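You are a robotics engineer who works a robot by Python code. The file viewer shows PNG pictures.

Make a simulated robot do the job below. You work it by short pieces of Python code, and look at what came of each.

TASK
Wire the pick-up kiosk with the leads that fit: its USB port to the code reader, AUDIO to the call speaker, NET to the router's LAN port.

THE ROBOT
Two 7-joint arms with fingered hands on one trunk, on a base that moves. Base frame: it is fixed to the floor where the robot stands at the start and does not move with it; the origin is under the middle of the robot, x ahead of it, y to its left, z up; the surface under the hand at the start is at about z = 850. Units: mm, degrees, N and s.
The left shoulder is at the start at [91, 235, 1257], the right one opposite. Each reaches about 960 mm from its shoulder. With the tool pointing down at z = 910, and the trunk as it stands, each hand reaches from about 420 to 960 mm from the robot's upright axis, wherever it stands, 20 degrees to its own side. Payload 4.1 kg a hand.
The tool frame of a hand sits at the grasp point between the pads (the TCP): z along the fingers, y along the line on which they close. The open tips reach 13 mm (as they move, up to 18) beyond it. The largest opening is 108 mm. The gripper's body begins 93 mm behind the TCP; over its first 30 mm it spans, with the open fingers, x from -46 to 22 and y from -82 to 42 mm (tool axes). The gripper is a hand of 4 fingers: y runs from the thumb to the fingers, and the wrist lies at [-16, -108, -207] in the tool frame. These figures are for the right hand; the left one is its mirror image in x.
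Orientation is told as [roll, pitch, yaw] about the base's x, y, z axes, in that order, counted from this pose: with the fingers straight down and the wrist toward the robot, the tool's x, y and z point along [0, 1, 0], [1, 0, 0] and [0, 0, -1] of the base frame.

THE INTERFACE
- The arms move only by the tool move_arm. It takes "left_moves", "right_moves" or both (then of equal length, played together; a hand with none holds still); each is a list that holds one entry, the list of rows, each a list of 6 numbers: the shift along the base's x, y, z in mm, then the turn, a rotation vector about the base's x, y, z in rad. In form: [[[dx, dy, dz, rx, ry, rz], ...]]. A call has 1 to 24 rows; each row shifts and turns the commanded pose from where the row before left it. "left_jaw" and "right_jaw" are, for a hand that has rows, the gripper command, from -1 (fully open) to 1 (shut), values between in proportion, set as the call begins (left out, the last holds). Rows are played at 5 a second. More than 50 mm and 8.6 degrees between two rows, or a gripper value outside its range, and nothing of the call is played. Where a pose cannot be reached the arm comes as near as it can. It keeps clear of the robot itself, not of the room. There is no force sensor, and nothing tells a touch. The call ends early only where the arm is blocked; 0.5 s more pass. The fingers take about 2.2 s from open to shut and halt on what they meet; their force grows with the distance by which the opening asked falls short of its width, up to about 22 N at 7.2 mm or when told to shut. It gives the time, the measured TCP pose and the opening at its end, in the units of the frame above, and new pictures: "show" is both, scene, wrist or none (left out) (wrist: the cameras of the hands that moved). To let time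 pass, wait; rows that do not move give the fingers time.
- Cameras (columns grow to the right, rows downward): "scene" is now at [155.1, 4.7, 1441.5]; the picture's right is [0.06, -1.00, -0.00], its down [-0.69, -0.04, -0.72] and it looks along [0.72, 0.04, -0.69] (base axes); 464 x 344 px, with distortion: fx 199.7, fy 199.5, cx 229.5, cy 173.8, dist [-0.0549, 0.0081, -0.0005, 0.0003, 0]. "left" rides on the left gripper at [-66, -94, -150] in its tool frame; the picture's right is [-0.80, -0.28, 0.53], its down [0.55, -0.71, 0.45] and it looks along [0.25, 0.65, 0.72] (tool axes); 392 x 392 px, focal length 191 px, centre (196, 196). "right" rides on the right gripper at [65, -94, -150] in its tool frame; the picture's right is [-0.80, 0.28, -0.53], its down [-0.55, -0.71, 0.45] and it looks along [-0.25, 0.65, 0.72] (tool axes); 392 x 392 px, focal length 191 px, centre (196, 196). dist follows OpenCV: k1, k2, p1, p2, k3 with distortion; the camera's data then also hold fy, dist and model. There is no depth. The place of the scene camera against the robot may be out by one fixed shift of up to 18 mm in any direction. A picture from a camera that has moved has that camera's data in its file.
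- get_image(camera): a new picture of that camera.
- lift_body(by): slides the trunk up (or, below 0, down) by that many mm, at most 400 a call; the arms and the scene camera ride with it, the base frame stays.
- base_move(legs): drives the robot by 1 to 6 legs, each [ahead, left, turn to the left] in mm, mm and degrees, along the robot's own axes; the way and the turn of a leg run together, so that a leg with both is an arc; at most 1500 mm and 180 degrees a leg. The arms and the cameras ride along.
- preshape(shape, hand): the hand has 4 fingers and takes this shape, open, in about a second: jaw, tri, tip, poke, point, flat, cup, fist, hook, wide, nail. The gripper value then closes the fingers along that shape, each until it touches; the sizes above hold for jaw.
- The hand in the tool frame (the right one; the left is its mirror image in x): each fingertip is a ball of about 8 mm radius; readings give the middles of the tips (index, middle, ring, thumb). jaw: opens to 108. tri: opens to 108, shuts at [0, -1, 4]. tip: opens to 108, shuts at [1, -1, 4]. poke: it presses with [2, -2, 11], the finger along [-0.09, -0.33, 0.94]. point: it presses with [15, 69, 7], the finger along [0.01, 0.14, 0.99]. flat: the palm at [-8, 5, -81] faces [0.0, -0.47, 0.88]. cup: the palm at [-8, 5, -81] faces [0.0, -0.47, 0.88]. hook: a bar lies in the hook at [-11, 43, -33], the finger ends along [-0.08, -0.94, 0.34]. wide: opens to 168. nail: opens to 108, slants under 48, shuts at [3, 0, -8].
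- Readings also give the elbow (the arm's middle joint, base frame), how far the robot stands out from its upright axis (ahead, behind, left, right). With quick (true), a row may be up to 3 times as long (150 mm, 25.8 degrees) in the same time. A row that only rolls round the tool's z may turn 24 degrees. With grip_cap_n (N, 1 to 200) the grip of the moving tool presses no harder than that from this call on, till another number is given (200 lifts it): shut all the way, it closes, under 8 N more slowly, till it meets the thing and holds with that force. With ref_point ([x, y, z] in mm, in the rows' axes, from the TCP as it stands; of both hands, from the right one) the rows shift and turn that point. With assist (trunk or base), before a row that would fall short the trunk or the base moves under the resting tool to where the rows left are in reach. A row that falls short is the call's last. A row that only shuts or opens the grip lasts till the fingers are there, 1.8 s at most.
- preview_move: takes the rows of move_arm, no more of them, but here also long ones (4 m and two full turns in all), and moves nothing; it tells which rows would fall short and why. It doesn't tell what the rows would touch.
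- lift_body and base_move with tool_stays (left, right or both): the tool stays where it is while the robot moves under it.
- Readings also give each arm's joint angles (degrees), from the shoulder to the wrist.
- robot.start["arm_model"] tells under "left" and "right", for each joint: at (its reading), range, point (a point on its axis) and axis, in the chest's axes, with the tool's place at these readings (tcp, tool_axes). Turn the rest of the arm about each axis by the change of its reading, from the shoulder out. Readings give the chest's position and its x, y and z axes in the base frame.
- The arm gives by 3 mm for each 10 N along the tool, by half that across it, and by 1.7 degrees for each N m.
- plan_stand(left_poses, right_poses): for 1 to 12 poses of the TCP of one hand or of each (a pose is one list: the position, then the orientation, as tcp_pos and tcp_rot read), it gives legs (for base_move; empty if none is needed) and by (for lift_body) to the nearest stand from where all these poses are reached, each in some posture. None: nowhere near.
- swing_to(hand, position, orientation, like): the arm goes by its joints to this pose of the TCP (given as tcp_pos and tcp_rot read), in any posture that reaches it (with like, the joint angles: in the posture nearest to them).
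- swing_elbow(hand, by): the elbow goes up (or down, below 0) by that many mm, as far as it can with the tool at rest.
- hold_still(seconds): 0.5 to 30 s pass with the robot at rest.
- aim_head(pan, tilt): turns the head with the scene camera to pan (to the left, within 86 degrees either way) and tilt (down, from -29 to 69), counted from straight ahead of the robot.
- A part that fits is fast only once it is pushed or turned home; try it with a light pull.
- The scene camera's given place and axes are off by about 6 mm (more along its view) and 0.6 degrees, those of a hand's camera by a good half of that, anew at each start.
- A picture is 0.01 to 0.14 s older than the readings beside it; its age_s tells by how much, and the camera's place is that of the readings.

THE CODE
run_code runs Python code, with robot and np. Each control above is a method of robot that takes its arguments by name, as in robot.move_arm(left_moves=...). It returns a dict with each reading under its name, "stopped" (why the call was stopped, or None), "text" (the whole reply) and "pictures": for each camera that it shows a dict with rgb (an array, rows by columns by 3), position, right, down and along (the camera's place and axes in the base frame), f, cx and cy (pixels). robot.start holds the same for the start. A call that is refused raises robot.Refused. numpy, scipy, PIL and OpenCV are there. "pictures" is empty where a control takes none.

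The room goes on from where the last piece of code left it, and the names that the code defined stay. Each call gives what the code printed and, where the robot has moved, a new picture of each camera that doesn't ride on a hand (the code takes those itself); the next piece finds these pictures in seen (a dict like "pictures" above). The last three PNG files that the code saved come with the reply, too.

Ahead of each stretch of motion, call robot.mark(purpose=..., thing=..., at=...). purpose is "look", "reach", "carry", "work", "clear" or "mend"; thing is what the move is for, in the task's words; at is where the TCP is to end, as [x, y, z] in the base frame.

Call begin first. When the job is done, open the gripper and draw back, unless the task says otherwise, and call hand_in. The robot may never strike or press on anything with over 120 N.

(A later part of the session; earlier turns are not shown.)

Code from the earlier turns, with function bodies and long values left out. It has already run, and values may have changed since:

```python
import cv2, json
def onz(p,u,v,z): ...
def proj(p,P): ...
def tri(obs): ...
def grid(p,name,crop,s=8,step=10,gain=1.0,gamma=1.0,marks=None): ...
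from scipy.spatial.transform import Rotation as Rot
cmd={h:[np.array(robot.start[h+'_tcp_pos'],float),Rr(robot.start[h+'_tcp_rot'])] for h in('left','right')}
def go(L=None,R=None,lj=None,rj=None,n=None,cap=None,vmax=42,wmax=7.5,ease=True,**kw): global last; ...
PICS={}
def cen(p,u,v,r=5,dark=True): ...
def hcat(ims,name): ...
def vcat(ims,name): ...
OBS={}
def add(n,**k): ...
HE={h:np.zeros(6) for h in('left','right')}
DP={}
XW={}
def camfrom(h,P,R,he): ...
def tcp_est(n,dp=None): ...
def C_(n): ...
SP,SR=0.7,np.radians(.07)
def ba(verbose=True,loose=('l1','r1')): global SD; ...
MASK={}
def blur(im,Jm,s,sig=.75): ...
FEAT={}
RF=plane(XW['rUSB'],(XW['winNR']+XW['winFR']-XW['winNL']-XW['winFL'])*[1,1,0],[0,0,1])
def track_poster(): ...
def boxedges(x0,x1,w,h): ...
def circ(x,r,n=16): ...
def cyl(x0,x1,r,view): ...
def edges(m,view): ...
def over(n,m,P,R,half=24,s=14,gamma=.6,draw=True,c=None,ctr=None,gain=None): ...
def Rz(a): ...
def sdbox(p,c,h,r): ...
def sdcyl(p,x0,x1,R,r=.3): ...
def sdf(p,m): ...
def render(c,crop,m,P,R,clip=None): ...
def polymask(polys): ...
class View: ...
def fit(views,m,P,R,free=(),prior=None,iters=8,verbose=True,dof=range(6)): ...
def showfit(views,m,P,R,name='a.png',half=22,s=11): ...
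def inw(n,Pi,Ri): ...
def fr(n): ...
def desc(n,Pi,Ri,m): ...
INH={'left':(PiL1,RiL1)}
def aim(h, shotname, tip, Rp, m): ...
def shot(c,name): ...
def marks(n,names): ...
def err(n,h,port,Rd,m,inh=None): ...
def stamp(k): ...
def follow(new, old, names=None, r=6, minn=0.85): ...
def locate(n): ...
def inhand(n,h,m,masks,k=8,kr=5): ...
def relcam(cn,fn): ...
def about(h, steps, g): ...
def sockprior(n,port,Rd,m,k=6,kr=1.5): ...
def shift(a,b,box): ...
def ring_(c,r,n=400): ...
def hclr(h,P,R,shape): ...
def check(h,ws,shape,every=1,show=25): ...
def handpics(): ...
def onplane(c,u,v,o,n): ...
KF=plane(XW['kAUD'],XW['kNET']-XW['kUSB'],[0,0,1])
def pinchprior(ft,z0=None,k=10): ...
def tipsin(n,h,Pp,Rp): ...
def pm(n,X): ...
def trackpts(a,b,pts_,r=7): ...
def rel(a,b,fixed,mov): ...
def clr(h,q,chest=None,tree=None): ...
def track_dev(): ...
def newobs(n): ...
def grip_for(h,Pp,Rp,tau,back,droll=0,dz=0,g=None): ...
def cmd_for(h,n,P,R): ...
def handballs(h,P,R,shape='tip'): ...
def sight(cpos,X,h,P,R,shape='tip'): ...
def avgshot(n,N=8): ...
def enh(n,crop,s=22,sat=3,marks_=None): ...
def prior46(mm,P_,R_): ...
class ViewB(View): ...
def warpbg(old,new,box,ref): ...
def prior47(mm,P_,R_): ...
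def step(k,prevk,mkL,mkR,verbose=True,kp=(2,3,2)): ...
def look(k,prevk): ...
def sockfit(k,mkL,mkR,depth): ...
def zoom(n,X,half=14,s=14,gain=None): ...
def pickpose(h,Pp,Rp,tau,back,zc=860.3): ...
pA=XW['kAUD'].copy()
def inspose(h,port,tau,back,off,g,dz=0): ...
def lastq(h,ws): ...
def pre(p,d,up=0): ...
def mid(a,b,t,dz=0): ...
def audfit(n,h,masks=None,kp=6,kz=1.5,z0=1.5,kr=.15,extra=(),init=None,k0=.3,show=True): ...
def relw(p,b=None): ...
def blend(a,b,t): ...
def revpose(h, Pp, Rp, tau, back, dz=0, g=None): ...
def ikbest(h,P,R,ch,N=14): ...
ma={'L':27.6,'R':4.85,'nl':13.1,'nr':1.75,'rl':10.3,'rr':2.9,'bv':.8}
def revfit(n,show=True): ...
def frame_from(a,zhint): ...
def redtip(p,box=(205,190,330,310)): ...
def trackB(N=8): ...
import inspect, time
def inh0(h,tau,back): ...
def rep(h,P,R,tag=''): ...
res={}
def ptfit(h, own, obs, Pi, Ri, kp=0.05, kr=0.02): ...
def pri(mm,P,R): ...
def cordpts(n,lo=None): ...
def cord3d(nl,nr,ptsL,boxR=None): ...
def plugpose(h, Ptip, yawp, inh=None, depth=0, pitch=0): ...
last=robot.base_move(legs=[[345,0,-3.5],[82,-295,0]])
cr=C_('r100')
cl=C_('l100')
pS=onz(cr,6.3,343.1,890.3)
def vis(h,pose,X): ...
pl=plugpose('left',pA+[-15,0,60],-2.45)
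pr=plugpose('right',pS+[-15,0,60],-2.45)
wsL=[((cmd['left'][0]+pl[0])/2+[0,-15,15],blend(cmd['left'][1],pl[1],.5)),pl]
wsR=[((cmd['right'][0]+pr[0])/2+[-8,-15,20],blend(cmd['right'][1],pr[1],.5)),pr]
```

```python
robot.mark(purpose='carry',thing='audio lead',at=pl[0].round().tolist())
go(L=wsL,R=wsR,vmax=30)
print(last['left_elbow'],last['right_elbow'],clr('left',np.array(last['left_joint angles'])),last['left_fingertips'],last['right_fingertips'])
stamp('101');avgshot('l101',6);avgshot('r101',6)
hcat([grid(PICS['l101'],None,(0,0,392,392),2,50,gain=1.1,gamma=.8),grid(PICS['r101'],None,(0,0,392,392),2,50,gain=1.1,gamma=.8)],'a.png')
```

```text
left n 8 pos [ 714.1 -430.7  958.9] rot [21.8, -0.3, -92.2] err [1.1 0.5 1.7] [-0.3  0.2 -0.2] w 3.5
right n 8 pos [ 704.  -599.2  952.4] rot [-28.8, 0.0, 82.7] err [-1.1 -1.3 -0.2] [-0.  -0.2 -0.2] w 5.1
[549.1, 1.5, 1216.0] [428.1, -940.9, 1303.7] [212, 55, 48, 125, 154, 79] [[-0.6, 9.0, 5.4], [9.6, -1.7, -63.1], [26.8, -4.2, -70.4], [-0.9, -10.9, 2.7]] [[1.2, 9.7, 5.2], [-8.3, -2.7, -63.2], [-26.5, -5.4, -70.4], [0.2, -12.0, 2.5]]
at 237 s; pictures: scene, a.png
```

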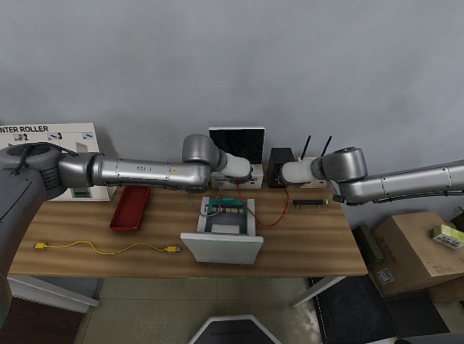

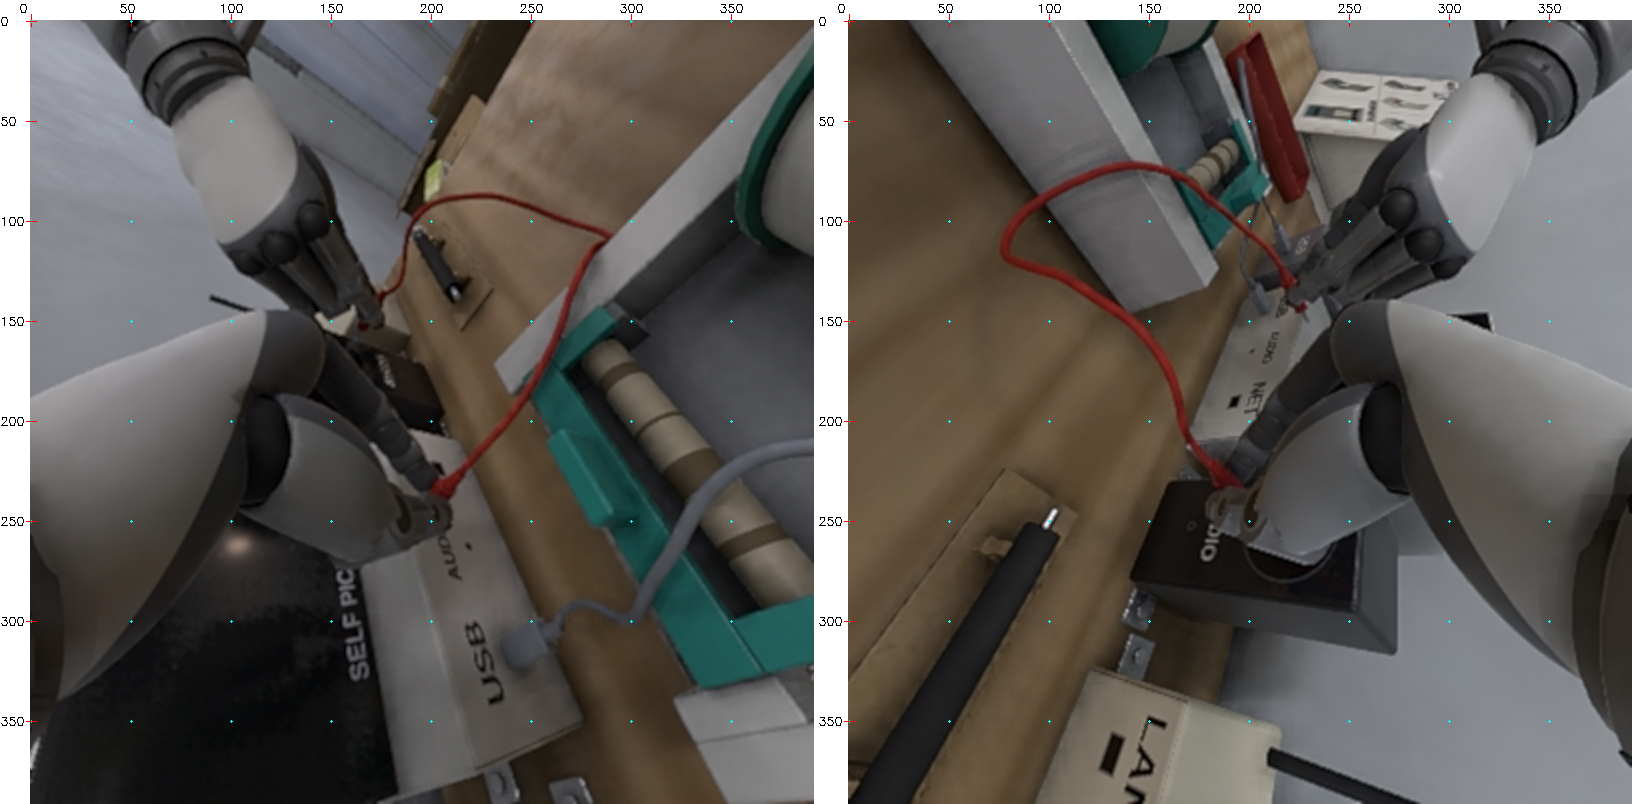

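```python
for n_ in('l101','r101'):
    print(newobs(n_));locate(n_)
def zz(n,crop,s=14,lo=1,hi=99.5,gamma=.8):
    im=PICS[n].get('rgbf',PICS[n]['rgb']).astype(np.float32);x0,y0,x1,y1=crop;a,b=np.percentile(im[y0:y1,x0:x1],[lo,hi])
    c=dict(C_(n));c['rgb']=np.clip((im-a)/(b-a)*255,0,255).astype(np.uint8);o=grid(c,None,crop,s,5,gain=1,gamma=gamma);cv2.putText(o,n,(34,34),0,.5,(255,255,0),1);return o
vcat([hcat([zz('r101',(155,238,195,278),13,hi=90),zz('l101',(200,245,240,285),13),zz('r101',(182,155,222,195),13)],None),
hcat([zz('r101',(112,345,152,385),13),zz('l101',(160,160,200,200),13,hi=90),zz('r100',(0,320,40,360),13,hi=90)],None)],'a.png')
for n_,k in(('l101','kAUD'),('r101','kAUD'),('r101','kNET')):print(n_,k,proj(C_(n_),XW[k]))
print(proj(C_('r101'),pS),proj(C_('l101'),pS))
```

```text
[]
Traceback (most recent call last):
  File "code203", line 2, in <module>
    print(newobs(n_));locate(n_)
                      ~~~~~~^^^^
  File "code51", line 23, in locate
    s=least_squares(f,np.zeros(6),loss='soft_l1',f_scale=2,x_scale=[1,1,1,.003,.003,.003]);DP[n]=s.x
  File "code51", line 22, in f
    def f(dp): return np.r_[((proj(camfrom(h,*tcp_est(n,dp),HE[h]),X)-o[:,:2])/o[:,2:3]).ravel(),dp[:3]/1.2,dp[3:]/SR]
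                              ~~~~^^^^^^^^^^^^^^^^^^^^^^^^^^^^^^^^^^^
  File "code2", line 15, in proj
    P=np.atleast_2d(np.array(P,float))-p['position']
      ~~~~~~~~~~~~~~~~~~~~~~~~~~~~~~~~^~~~~~~~~~~~~~
ValueError: operands could not be broadcast together with shapes (1,0) (3,)
at 237 s; pictures: none, as the robot has not moved
```

```python
print(newobs('r101'))
def zz(n,crop,s=14,lo=1,hi=99.5,gamma=.8):
    im=PICS[n].get('rgbf',PICS[n]['rgb']).astype(np.float32);x0,y0,x1,y1=crop;a,b=np.percentile(im[y0:y1,x0:x1],[lo,hi])
    c=dict(C_(n));c['rgb']=np.clip((im-a)/(b-a)*255,0,255).astype(np.uint8);o=grid(c,None,crop,s,5,gain=1,gamma=gamma);cv2.putText(o,n,(34,34),0,.5,(255,255,0),1);return o
vcat([hcat([zz('r101',(155,238,195,278),13,hi=90),zz('l101',(200,245,240,285),13),zz('r101',(182,155,222,195),13)],None),
hcat([zz('r101',(112,345,152,385),13),zz('l101',(160,160,200,200),13,hi=90),zz('r100',(0,320,40,360),13,hi=90)],None)],'a.png')
for n_,k in(('l101','kAUD'),('r101','kAUD'),('r101','kNET')):print(n_,k,proj(C_(n_),XW[k]))
print(proj(C_('r101'),pS),proj(C_('l101'),pS)); print(SP,SR)
```

```text
['rLab']
l101 kAUD [[218.9 262.9]]
r101 kAUD [[201.7 165.2]]
r101 kNET [[193.  190.5]]
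[[171.7 252.1]] [[186.6 177.6]]
0.7 0.0012217304763960308
at 237 s; pictures: a.png
```

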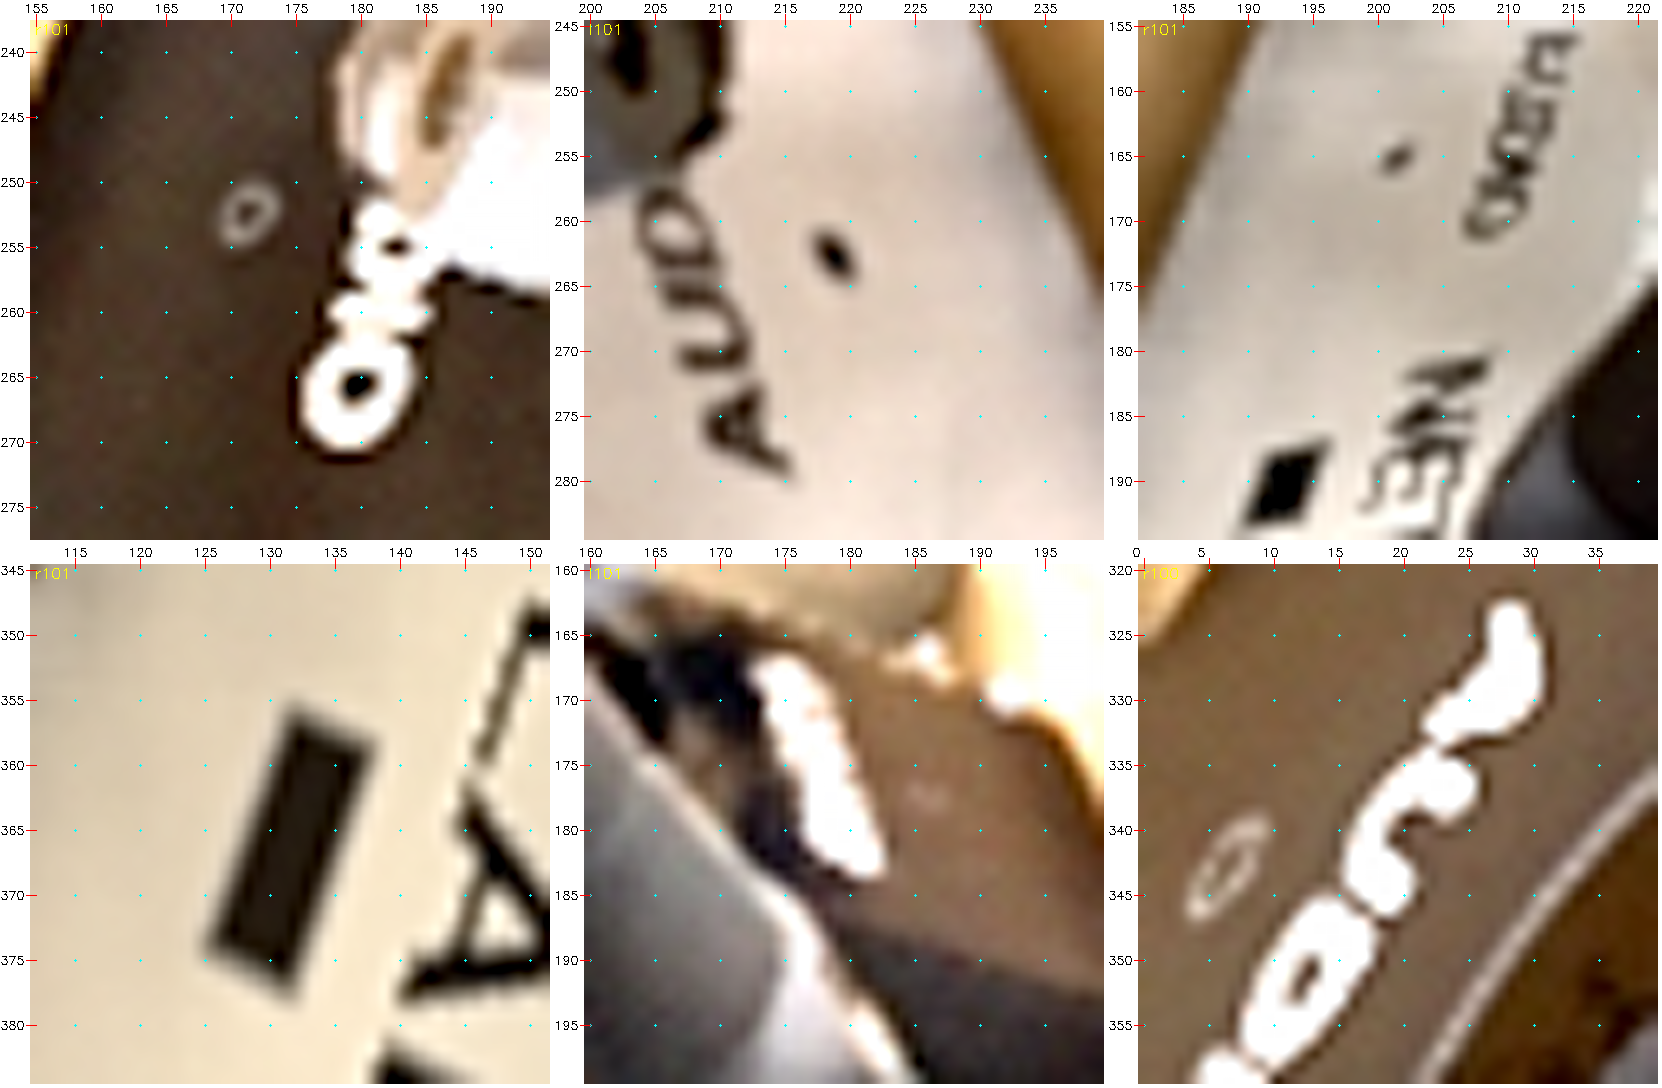

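```python
OBS['rLab'].pop('r101',None)
def addc(k,n,r=4,sd=.25,uv=None):
    uv=proj(C_(n),XW[k])[0] if uv is None else uv;u=cen(PICS[n],*uv,r=r);add(k,**{n:(*u,sd)});return np.round(np.array(u)-uv,2)
for k,n_,r_ in[('kAUD','l101',4),('kAUD','r101',3),('kAUD','r100',4),('kNET','r101',5),('kNET','r100',8),('kNET','l100',4)]:print(k,n_,addc(k,n_,r_))
add('spRing',r101=(171.35,252.4,.25),r100=(6.3,342.9,.3),l101=(186.0,177.2,.5))
add('rtLAN',r101=(131.65,366.9,.3),l100=(*cen(PICS['l100'],220.3,94.2,4),.4))
for n_ in('l101','r101'):
    print(n_,follow(n_,n_[0]+'100',names=[k for k in XW if k.startswith(('scrT','kLab'))],minn=.9))
vcat([hcat([zz('l101',(195,290,285,392),7),zz('l100',(245,160,335,262),7)],None),hcat([zz('r101',(125,220,215,345),7),zz('r101',(215,220,305,345),7)],None)],'a.png')
```

```text
kAUD l101 [-0.1 -0.2]
kAUD r101 [-0.2  0. ]
kAUD r100 [ 0.1 -0.2]
kNET r101 [-0.3 -0. ]
kNET r100 [ 0.1 -0.2]
kNET l100 [0.1 0.3]
l101 0
r101 0
at 237 s; pictures: a.png
```

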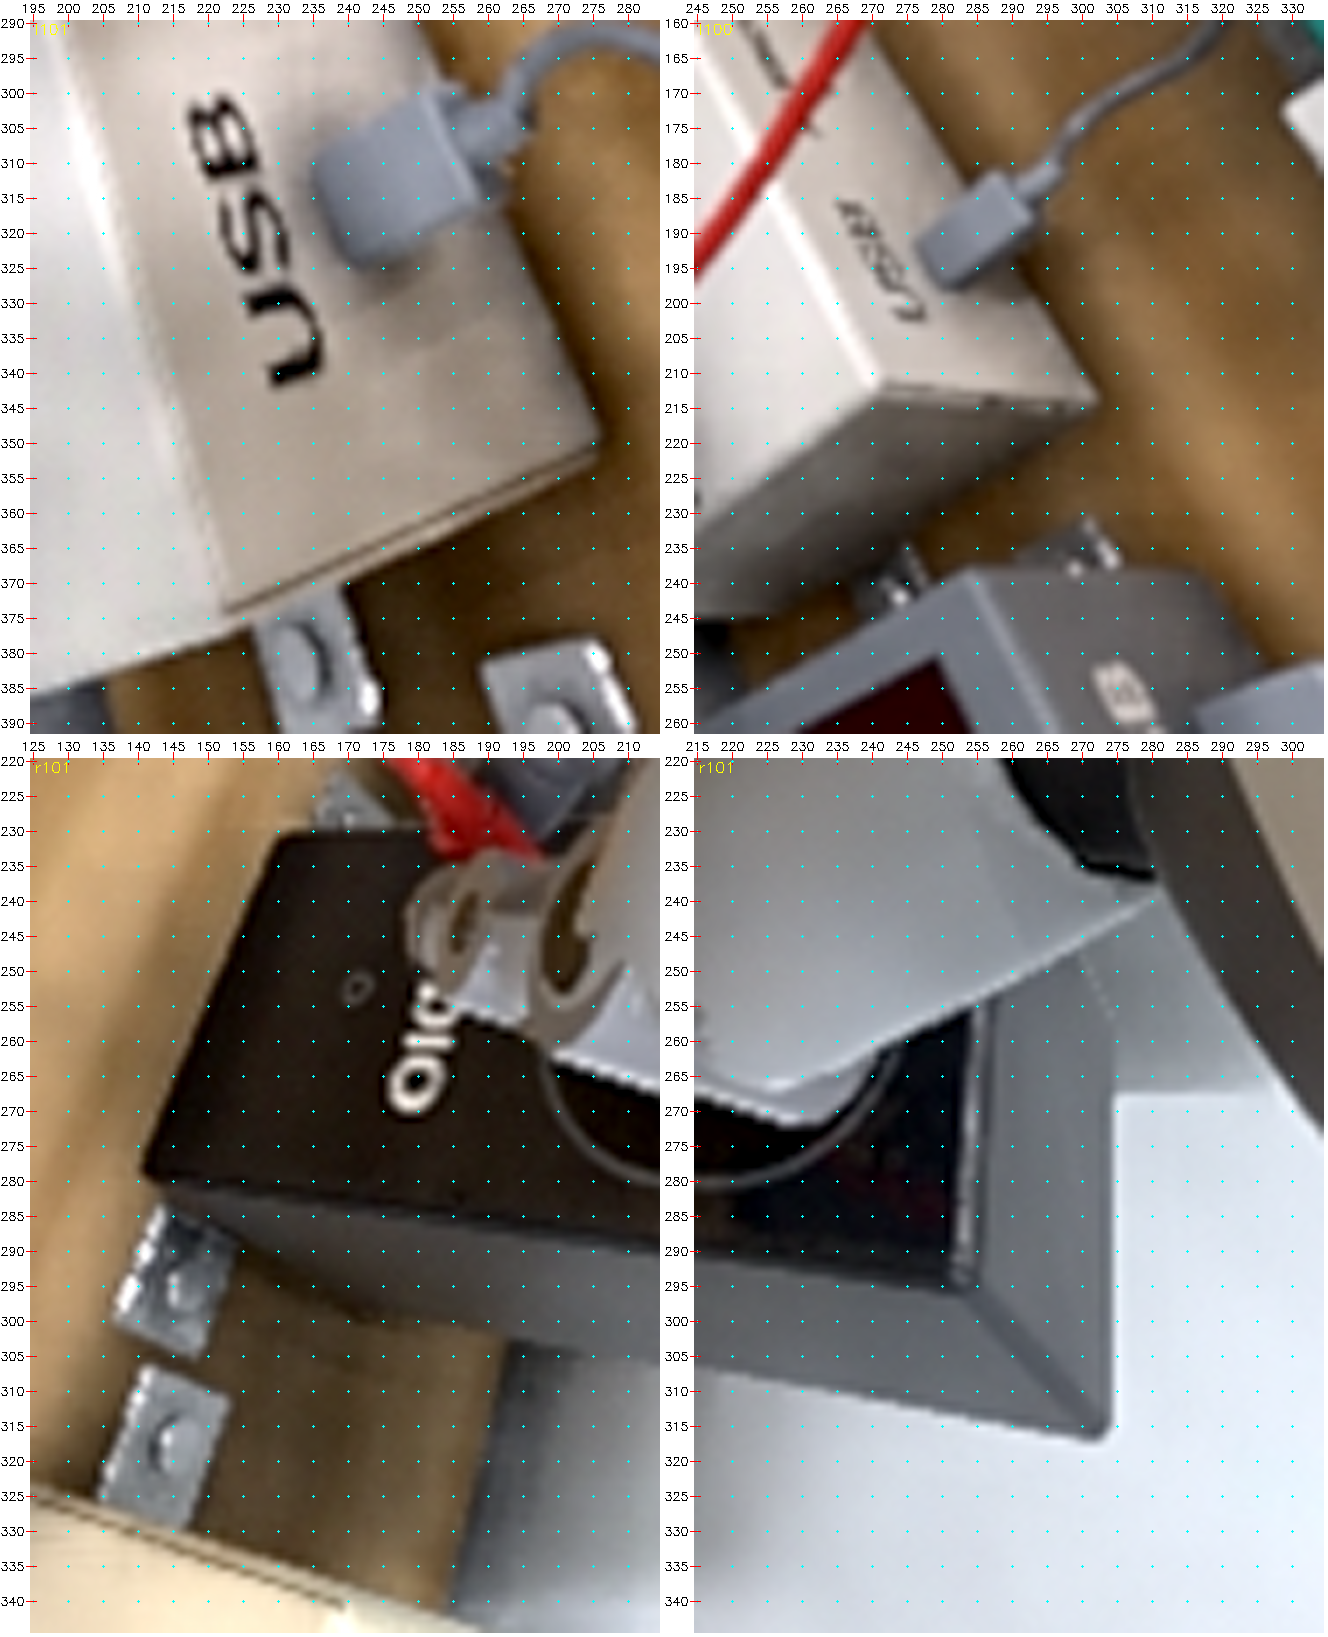

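```python
add('kBotL',l101=(276.0,351.3,.8),l100=(302.4,214.3,.8))
t0=time.time();_=ba();print(time.time()-t0)
for k in('kAUD','kNET','spRing','rtLAN'):print(k,XW[k].round(2).tolist(),SD[k].round(2).tolist())
for n_ in('l100','r100','l101','r101'):print(n_,DP[n_][:3],tcp_est(n_)[0]-PICS[n_]['cmd'][0])
cr=C_('r101')
print('speaker corners',[onz(cr,*u,852.6).round(1).tolist() for u in[(159.8,230),(140,279.5)]],onz(cr,253.3,295.8,998.5))
print('LAN on z',onz(cr,131.65,366.9,890.4))
print('LAN corners',[onplane(cr,*u,XW['rtLAN'],Rz(-2.45)[:,0]).round(1).tolist() for u in[(131.5,355.2),(138.3,358.3),(131.8,378.2),(125.1,374.5)]])
```

```text
cost 677.1 dof 1334
left [-0.97, 1.12, 2.25] [-0.11, 0.14, -0.05] sd [0.44, 0.41, 0.6] [0.07, 0.07, 0.06]
right [-3.26, 0.5, 1.02] [0.18, 0.4, -0.21] sd [0.38, 0.34, 0.53] [0.04, 0.05, 0.05]
5.5462870597839355
kAUD [761.16, -431.06, 889.89] [0.33, 0.32, 0.51]
kNET [758.58, -493.11, 889.91] [0.35, 0.32, 0.54]
spRing [754.1, -600.66, 889.8] [0.61, 0.45, 0.84]
rtLAN [749.62, -715.39, 889.27] [1.15, 0.74, 1.15]
l100 [ 0.5 -0.6 -0.2] [ 0.7 -0.3  0.3]
r100 [ 0.8 -0.8  0.1] [-0.2 -0.8 -0.7]
l101 [ 0.4 -0.2 -0. ] [1.1 0.  1.2]
r101 [0.5 0.1 0.4] [-1.5 -1.6  0.2]
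speaker corners [[755.8, -565.7, 852.6], [753.9, -638.2, 852.6]] [ 752.9 -638.6  998.5]
LAN on z [ 748.4 -715.1  890.4]
LAN corners [[749.9, -707.9, 884.1], [749.9, -707.9, 893.7], [749.3, -722.1, 894.0], [749.3, -722.1, 884.7]]
at 237 s; pictures: none, as the robot has not moved
```

```python
YP=-2.42;AX=Rz(YP)[:,0];EY=-Rz(YP)[:,1];EZ=np.array([0,0,1.])
pA=XW['kAUD'].copy();pN=XW['kNET'].copy();pS=np.array([754.0,-600.66,889.88]);pLAN=np.array([749.1,-715.25,889.9])
MASK0={h:MASK[h].copy() for h in('left','right')}
def mk(poly):
    m_=np.zeros((392,392),np.uint8);cv2.fillPoly(m_,[np.array(poly,np.int32)],1);return cv2.dilate(m_,np.ones((3,3),np.uint8))
MT={'left':mk([(0,180),(112,143),(137,144),(148,157),(205,228),(216,222),(217,228),(212,240),(212,254),(185,266),(158,274),(148,268),(108,245),(60,300),(12,342),(14,392),(0,392)]),
'right':mk([(392,172),(270,138),(250,138),(240,150),(187,222),(178,218),(177,225),(178,252),(200,263),(232,273),(242,262),(283,238),(330,305),(375,335),(372,392),(392,392)])}
for h in MT:MASK[h]=MT[h]
def deffeat(k,n,uv,hx,hy,plane=None):
    o,nrm,ex,ey=plane or (pA,AX,EY,EZ);XW[k]=onplane(C_(n),*uv,o,nrm);OBS[k]={n:(*uv,.3)};FEAT[k]=(ex,ey,hx,hy);return XW[k].round(1).tolist()
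DESK=(np.array([0,0,854.]),EZ,np.array([1.,0,0]),np.array([0,1.,0]))
for k,n_,uv,hx,hy,pl_ in[('spkU','l101',(230.5,334),7,7,None),('spkS','l101',(226,320),7,7,None),('spkB','l101',(221.5,306),7,7,None),('spkA','l101',(211.5,275),6,7,None),('spkA2','l101',(209,268.5),6,7,None),
   ('spO','r101',(179.7,265.7),6,7,None),('rtL','r101',(151,353),8,8,None),('rtP','r101',(131.65,366.9),10,7,None),('spkNp','r101',(192.7,190.4),10,7,None),('spkN','r101',(204,184),8,7,None),('spkIO','r101',(209,168),9,7,None),('spkAU','r101',(212,159),9,7,None),
   ('spBr1','r101',(144.5,296),12,12,DESK),('spBr2','r101',(143.5,316),12,12,DESK)]:
    print(k,deffeat(k,n_,uv,hx,hy,pl_))
vcat([hcat([zz('l101',(145,120,195,170),12,gamma=.6),zz('r101',(200,110,250,160),12,gamma=.6)],None),
hcat([zz('r101',(165,205,215,255),12,gamma=.6),zz('l101',(180,205,230,255),12,gamma=.6)],None)],'a.png')
```

```text
spkU [764.3, -357.1, 910.2]
spkS [763.8, -369.1, 910.0]
spkB [763.2, -382.1, 909.7]
spkA [761.8, -415.5, 909.1]
spkA2 [761.5, -423.5, 909.6]
spO [753.3, -617.2, 909.5]
rtL [749.8, -700.8, 907.0]
rtP [749.1, -715.3, 889.7]
spkNp [758.5, -492.8, 889.7]
spkN [759.0, -482.4, 908.3]
spkIO [760.6, -444.1, 908.5]
spkAU [761.6, -420.1, 909.0]
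spBr1 [770.3, -653.6, 854.0]
spBr2 [780.5, -674.3, 854.0]
at 237 s; pictures: a.png
```

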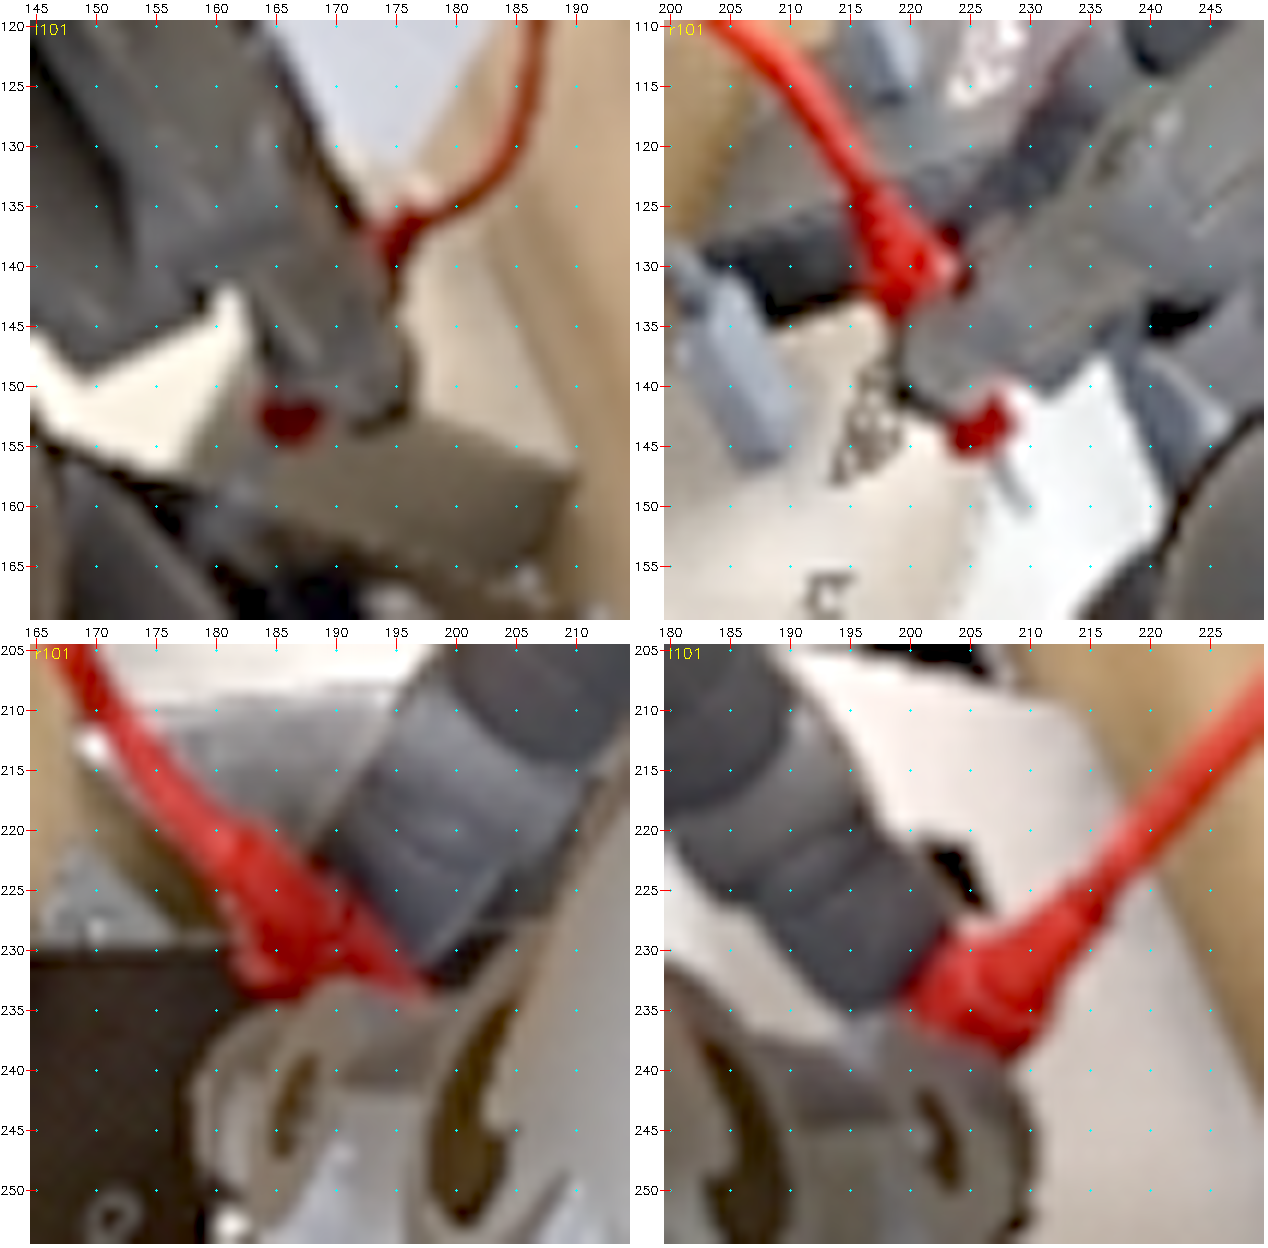

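```python
OM={'left':('101',[[(222.5,126),(226,118),(245,112),(245,137),(236,137),(232,141.5),(227,139.5),(223,142.5),(222,143.5),(217.5,141),(218.5,135.5),(222,133),(224.5,131)]]),
    'right':('101',[[(172.5,136),(168,125),(150,125),(150,141),(161,141),(163,150),(166,150),(170,151),(171,155),(177.5,153),(177,146),(175,142)]])}
MKo={'left':[[(186,215),(198,215),(203.5,221),(207.5,226.5),(203.5,228.5),(198.5,235),(202,237),(208,239.5),(214,243),(214,262),(176,262),(176,230)]],
     'right':[[(187,222),(191,213),(210,213),(210,262),(176,262),(177,237),(184,234.5),(190,231.5),(197,234.5),(197,230.5),(192,225)]]}
def omask(h,k):
    k0,poly=OM[h];o='r' if h=='left' else 'l';g=np.array([0,10,4.])
    def at(k):
        P,R=tcp_est(h[0]+k);return proj(C_(o+k),P+R@g)[0]
    d=at(k)-at(k0);return [[tuple(np.array(p)+d) for p in q] for q in poly]
def fit2(h,k,init=None,kp=.7,kr=.3,show=True,extra=(),wo=1.,mo=None,name=None):
    own=h[0]+k;oth=('r' if h=='left' else 'l')+k;Pi,Ri=init or INH[h]
    vv=[View(own,MKo[h],fr(own),rgb=PICS[own]['rgbf']),View(oth,omask(h,k)+list(mo or []),fr(own),rgb=PICS[oth]['rgbf'],w=wo)]+list(extra)
    def pri(mm,P,R): return np.r_[(P-Pi)*kp,Rot.from_matrix(Ri.T@R).as_rotvec()*57*kr]
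    _,P,R=fit(vv,ma,Pi,Ri,prior=pri,dof=(0,1,2,4,5),iters=20,verbose=False);rep(h,P,R,k)
    if show:showfit(vv,ma,P,R,name=name or h[0]+'.png',half=22,s=11)
    return P,R
def tipw(h,k,inh=None):
    P,R=inw(h[0]+k,*(inh or INH[h]));a=R[:,0];return P+a*ma['nl'],a
def perr(h,k,port,inh=None):
    t,a=tipw(h,k,inh);A=Rz(YP);e=A.T@(t-port);b=A.T@a
    print(h,'tip-port',e.round(2).tolist(),'yaw',np.degrees(np.arctan2(b[1],b[0])).round(1),'up',np.degrees(np.arcsin(b[2])).round(1));return e,b
for h in('left','right'):res[h]=fit2(h,'101')
perr('left','101',pA,res['left']);perr('right','101',pS,res['right'])
```

```text
101 left tau 20.8 yaw 0.7 tips [[-16.9, -10.5, 3.3], [-18.4, 9.4, 5.6]] front [14.2 -1.3 14.5] tip [26.4 -1.1 19.1]
101 right tau 19.9 yaw -3.4 tips [[-20.6, 11.0, -3.2], [-19.3, -10.6, -0.2]] front [-18.6  -2.5   9.1] tip [-30.9  -3.3  13.5]
left tip-port [-15.31, -0.91, 60.59] yaw -0.4 up 1.0
right tip-port [-17.24, -7.04, 65.95] yaw -8.2 up 8.9
at 237 s; pictures: l.png, r.png
```

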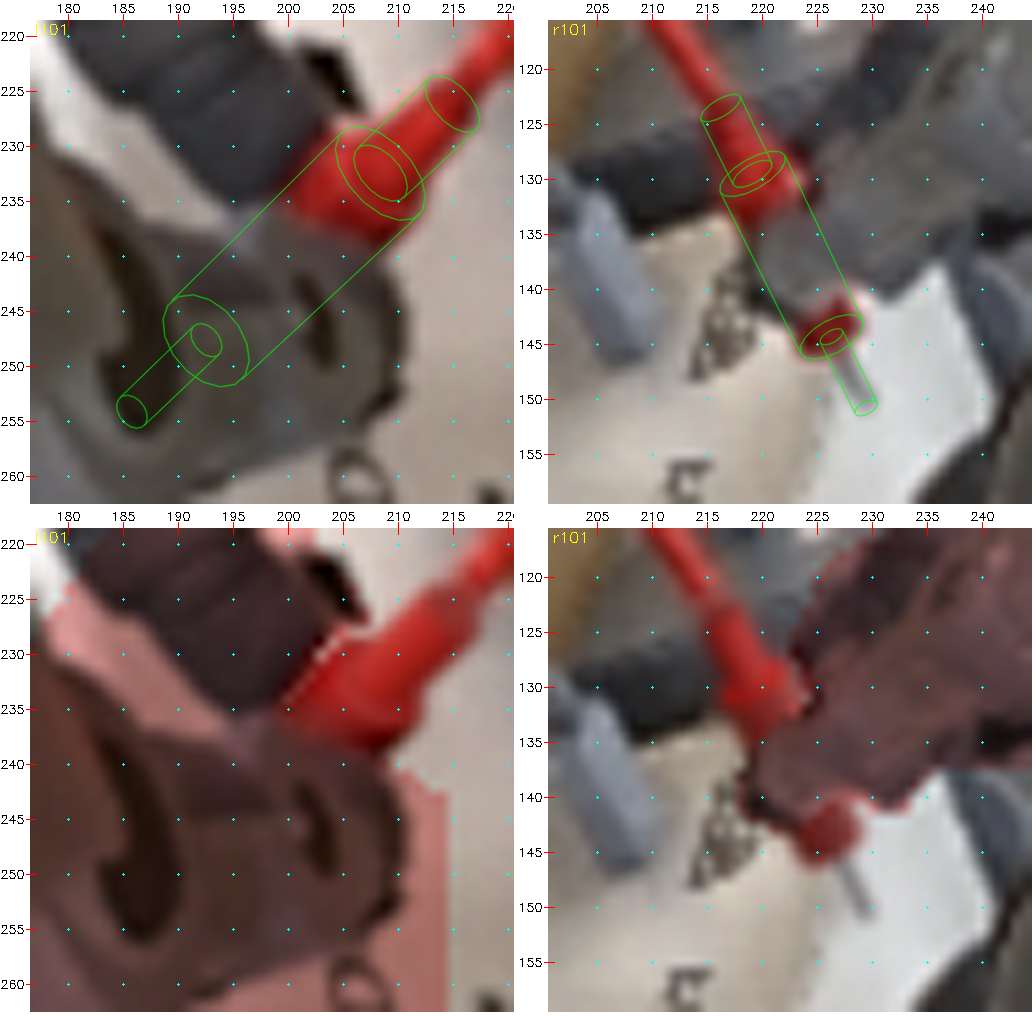

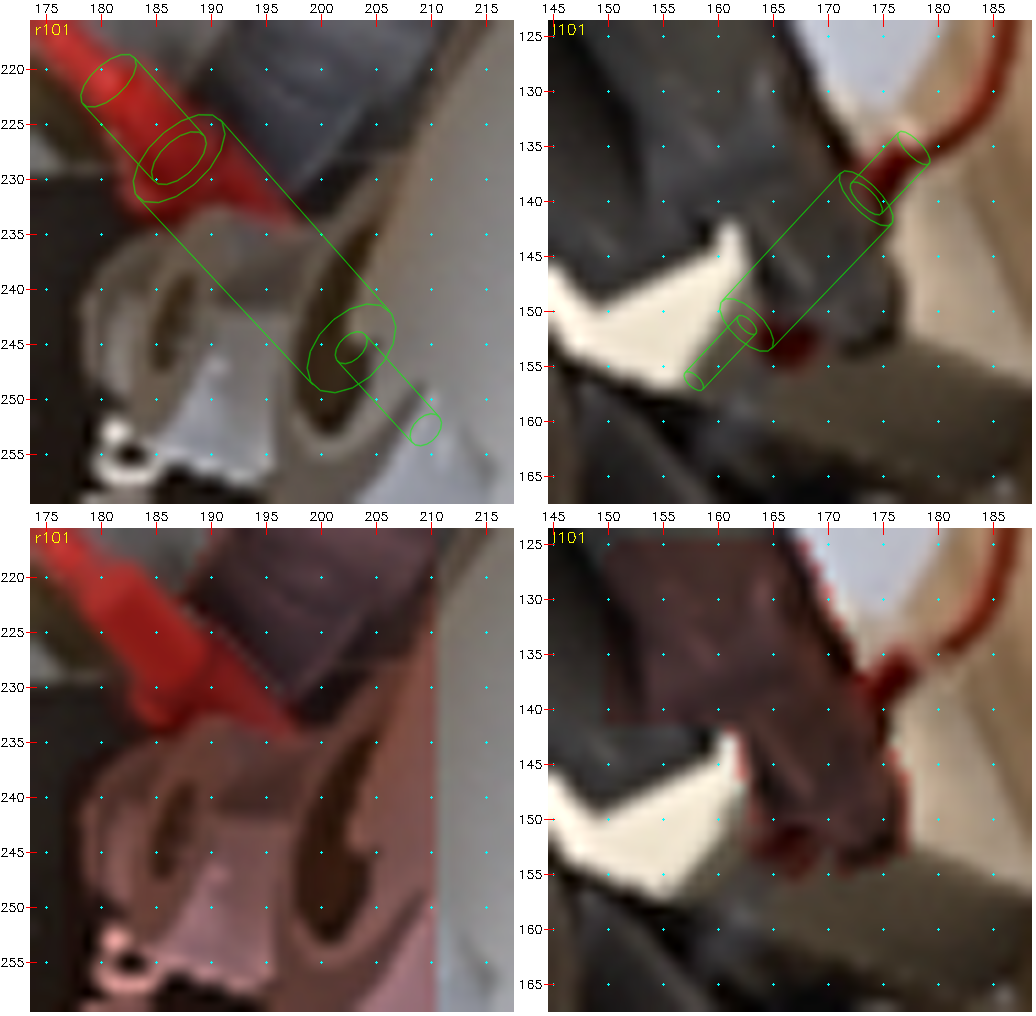

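```python
P_l100=fit2('left','100',init=res['left'])
P_r100=fit2('right','100',init=INH['right'])
P_r99=None
```

```text
100 left tau 21.7 yaw 1.7 tips [[-16.6, -10.0, 3.3], [-18.5, 9.8, 5.7]] front [13.9 -0.5 14.7] tip [26.1 -0.2 19.6]
100 right tau 30.7 yaw 7.0 tips [[-15.6, 10.3, -2.9], [-18.7, -11.2, -0.1]] front [-14.6   1.4  11.2] tip [-25.8   3.   17.9]
at 237 s; pictures: l.png, r.png
```

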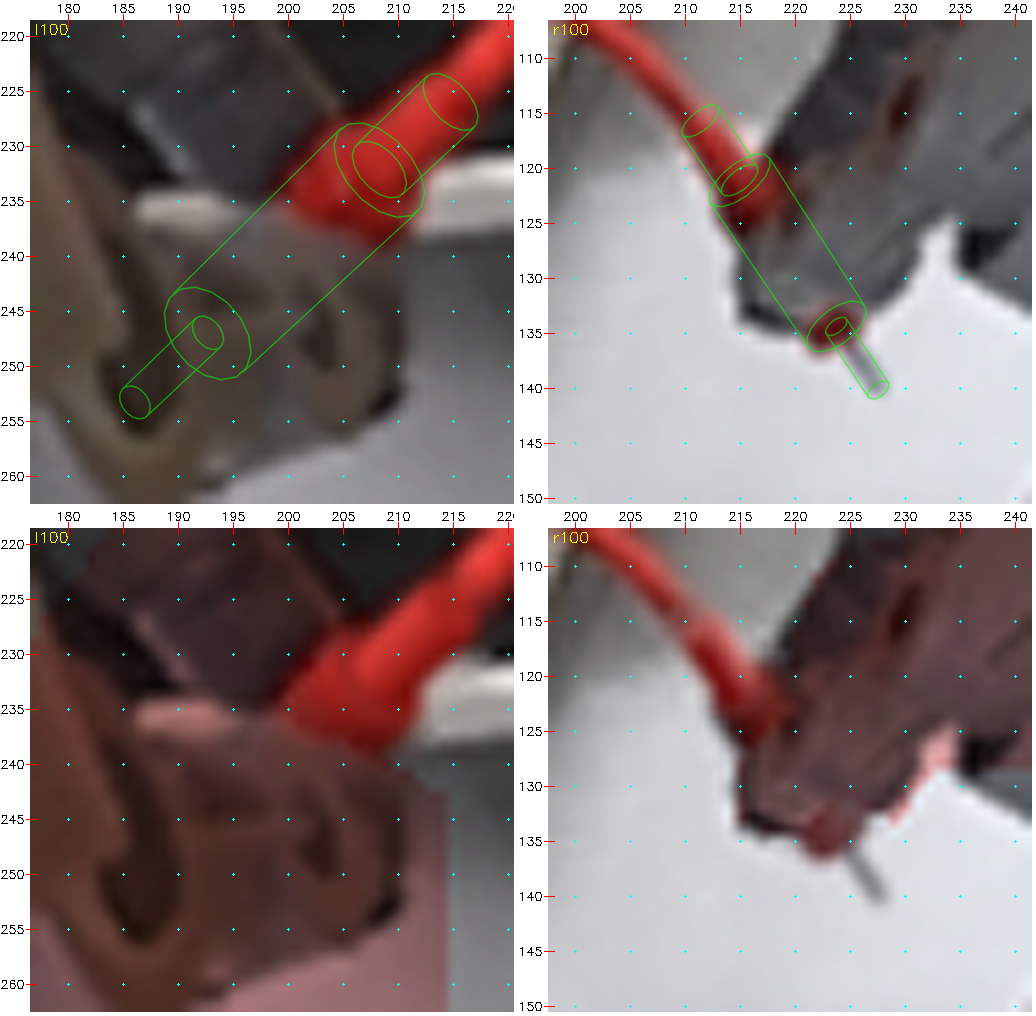

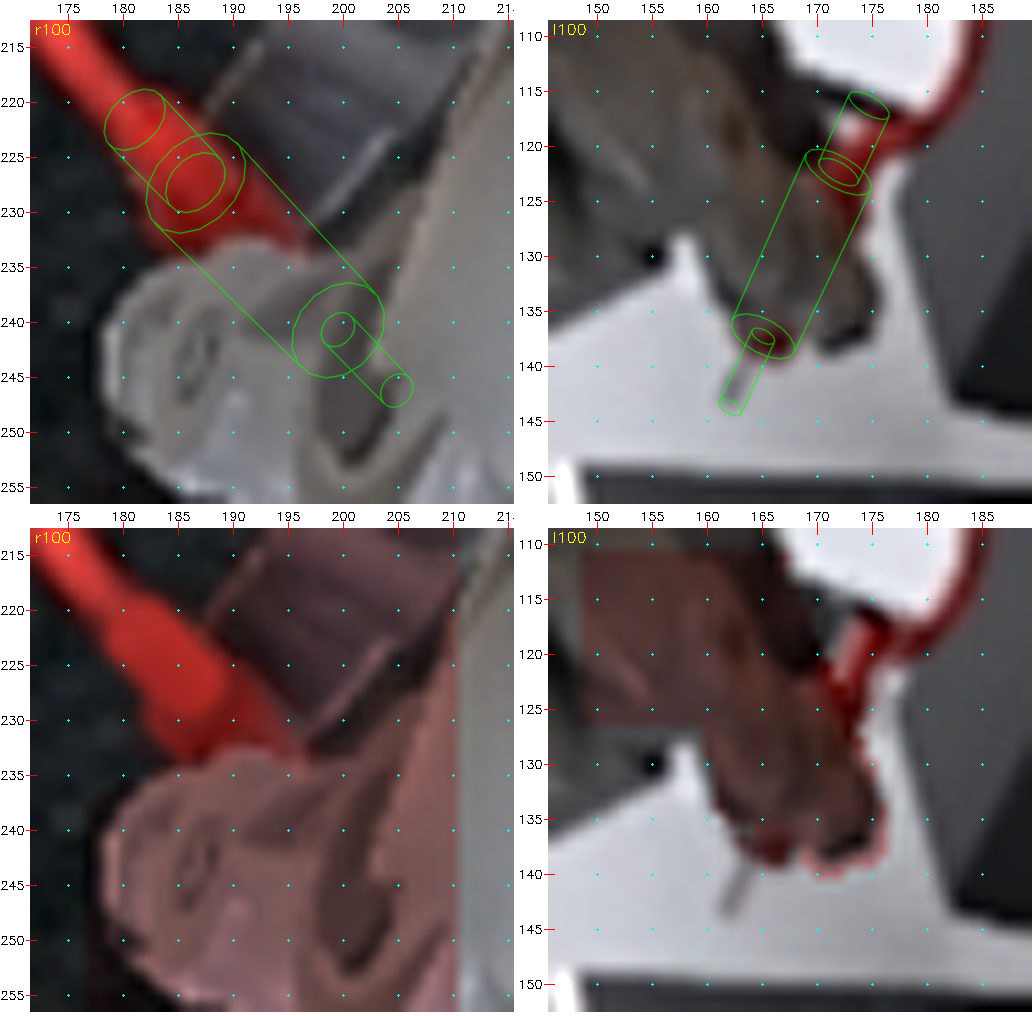

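```python
def zch(n,crop,s=20,ch=0,lo=1,hi=99.5):
    im=PICS[n].get('rgbf',PICS[n]['rgb']).astype(np.float32);x0,y0,x1,y1=crop
    g_=im@[.299,.587,.114] if ch=='y' else im[...,ch];a,b=np.percentile(g_[y0:y1,x0:x1],[lo,hi])
    c=dict(C_(n));c['rgb']=np.repeat(np.clip((g_-a)/(b-a)*255,0,255)[...,None],3,2).astype(np.uint8);o=grid(c,None,crop,s,5,gain=1,gamma=.8);cv2.putText(o,n,(34,34),0,.5,(255,255,0),1);return o
cp=(174,213,202,239)
vcat([hcat([zz(n_,cp,14) for n_ in('r97','r98','r100','r101')],None),hcat([zch(n_,cp,14,'y') for n_ in('r97','r98','r100','r101')],None),
hcat([zz('l98',(157,112,185,148),14),zz('l99',(157,112,185,148),14),zz('l100',(157,112,185,148),14),zz('l101',(157,128,185,164),14)],None)],'a.png')
```

```text
at 237 s; pictures: a.png
```

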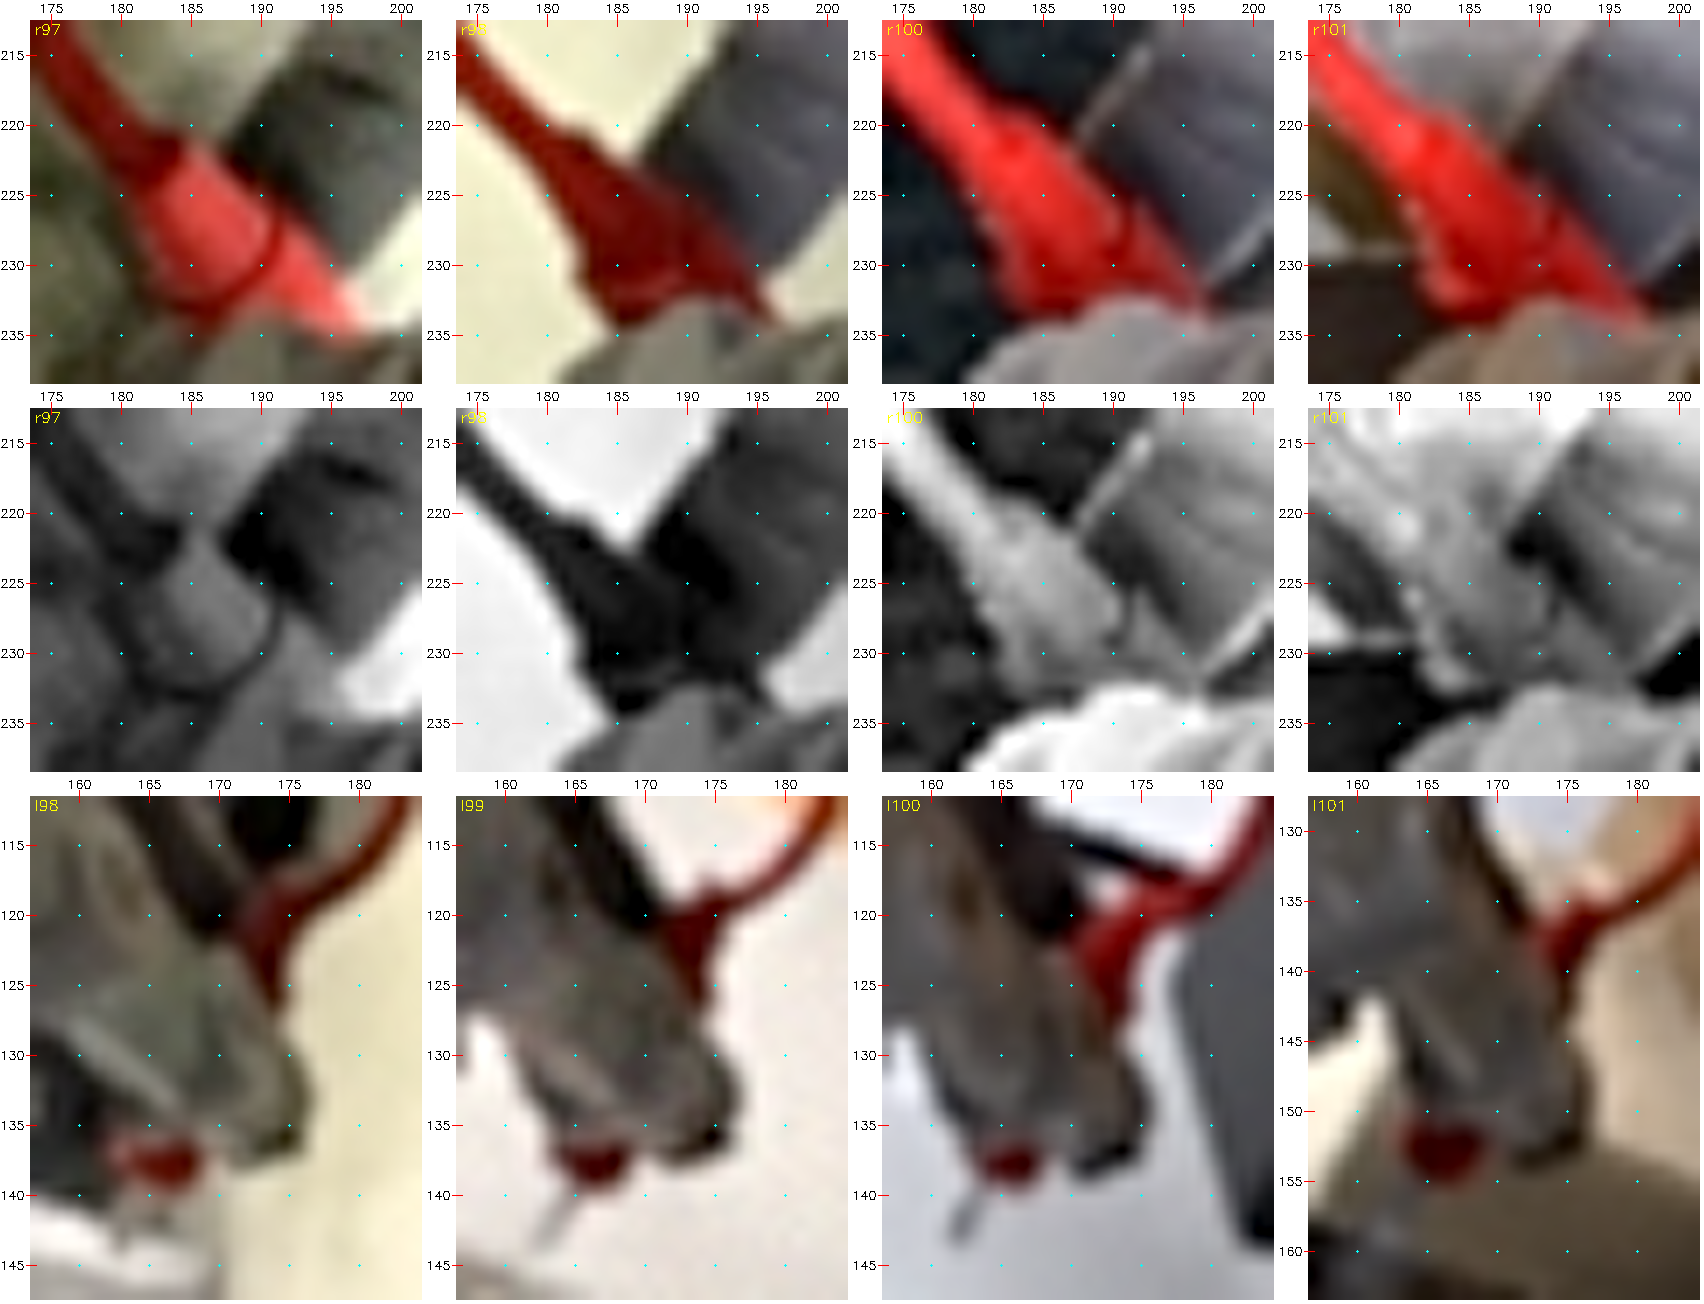

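```python
Pi,Ri=inh0('right',30,20.5)
Pa_,Ra_=ptfit('right','r100',[('r100',-37.9,181.7,221.4),('r100',-27.6,186.6,228.0),('l100',-37.9,174.6,118.9),('l100',12.6,161.8,143.3),('l100',0,165.1,137.0)],Pi,Ri);rep('right',Pa_,Ra_)
avg=None
v99=[View('r98',MKo['right'],fr('r98'),rgb=PICS['r98']['rgbf']),View('r99',MKo['right'],fr('r99')),View('l99',omask('right','99'),fr('r99')),View('r100',MKo['right'],fr('r100'),rgb=PICS['r100']['rgbf']),View('l100',omask('right','100')+[[(165,108),(180,108),(180,117.5),(165,119)]],fr('r100'),rgb=PICS['l100']['rgbf'])]
def pri(mm,P,R): return np.r_[(P-Pa_)*1,Rot.from_matrix(Ra_.T@R).as_rotvec()*57*.5]
_,Pb_,Rb_=fit(v99,ma,Pa_,Ra_,prior=pri,dof=(0,1,2,4,5),iters=20,verbose=False);rep('right',Pb_,Rb_)
showfit(v99,ma,Pb_,Rb_,half=20,s=8)
```

```text
res [ 0.1 -0.   0.2  0.1  0.4 -0.2  0.2 -0.3 -0.2  0.4]
 right tau 30.4 yaw 0.0 tips [[-19.2, 11.0, -1.7], [-19.7, -10.7, 1.1]] front [-16.3  -1.2  13.4] tip [-27.6  -1.2  20.1]
 right tau 30.1 yaw 4.9 tips [[-17.9, 10.5, -1.9], [-20.3, -11.1, 0.9]] front [-16.    0.8  12.9] tip [-27.3   1.9  19.4]
at 237 s; pictures: a.png
```

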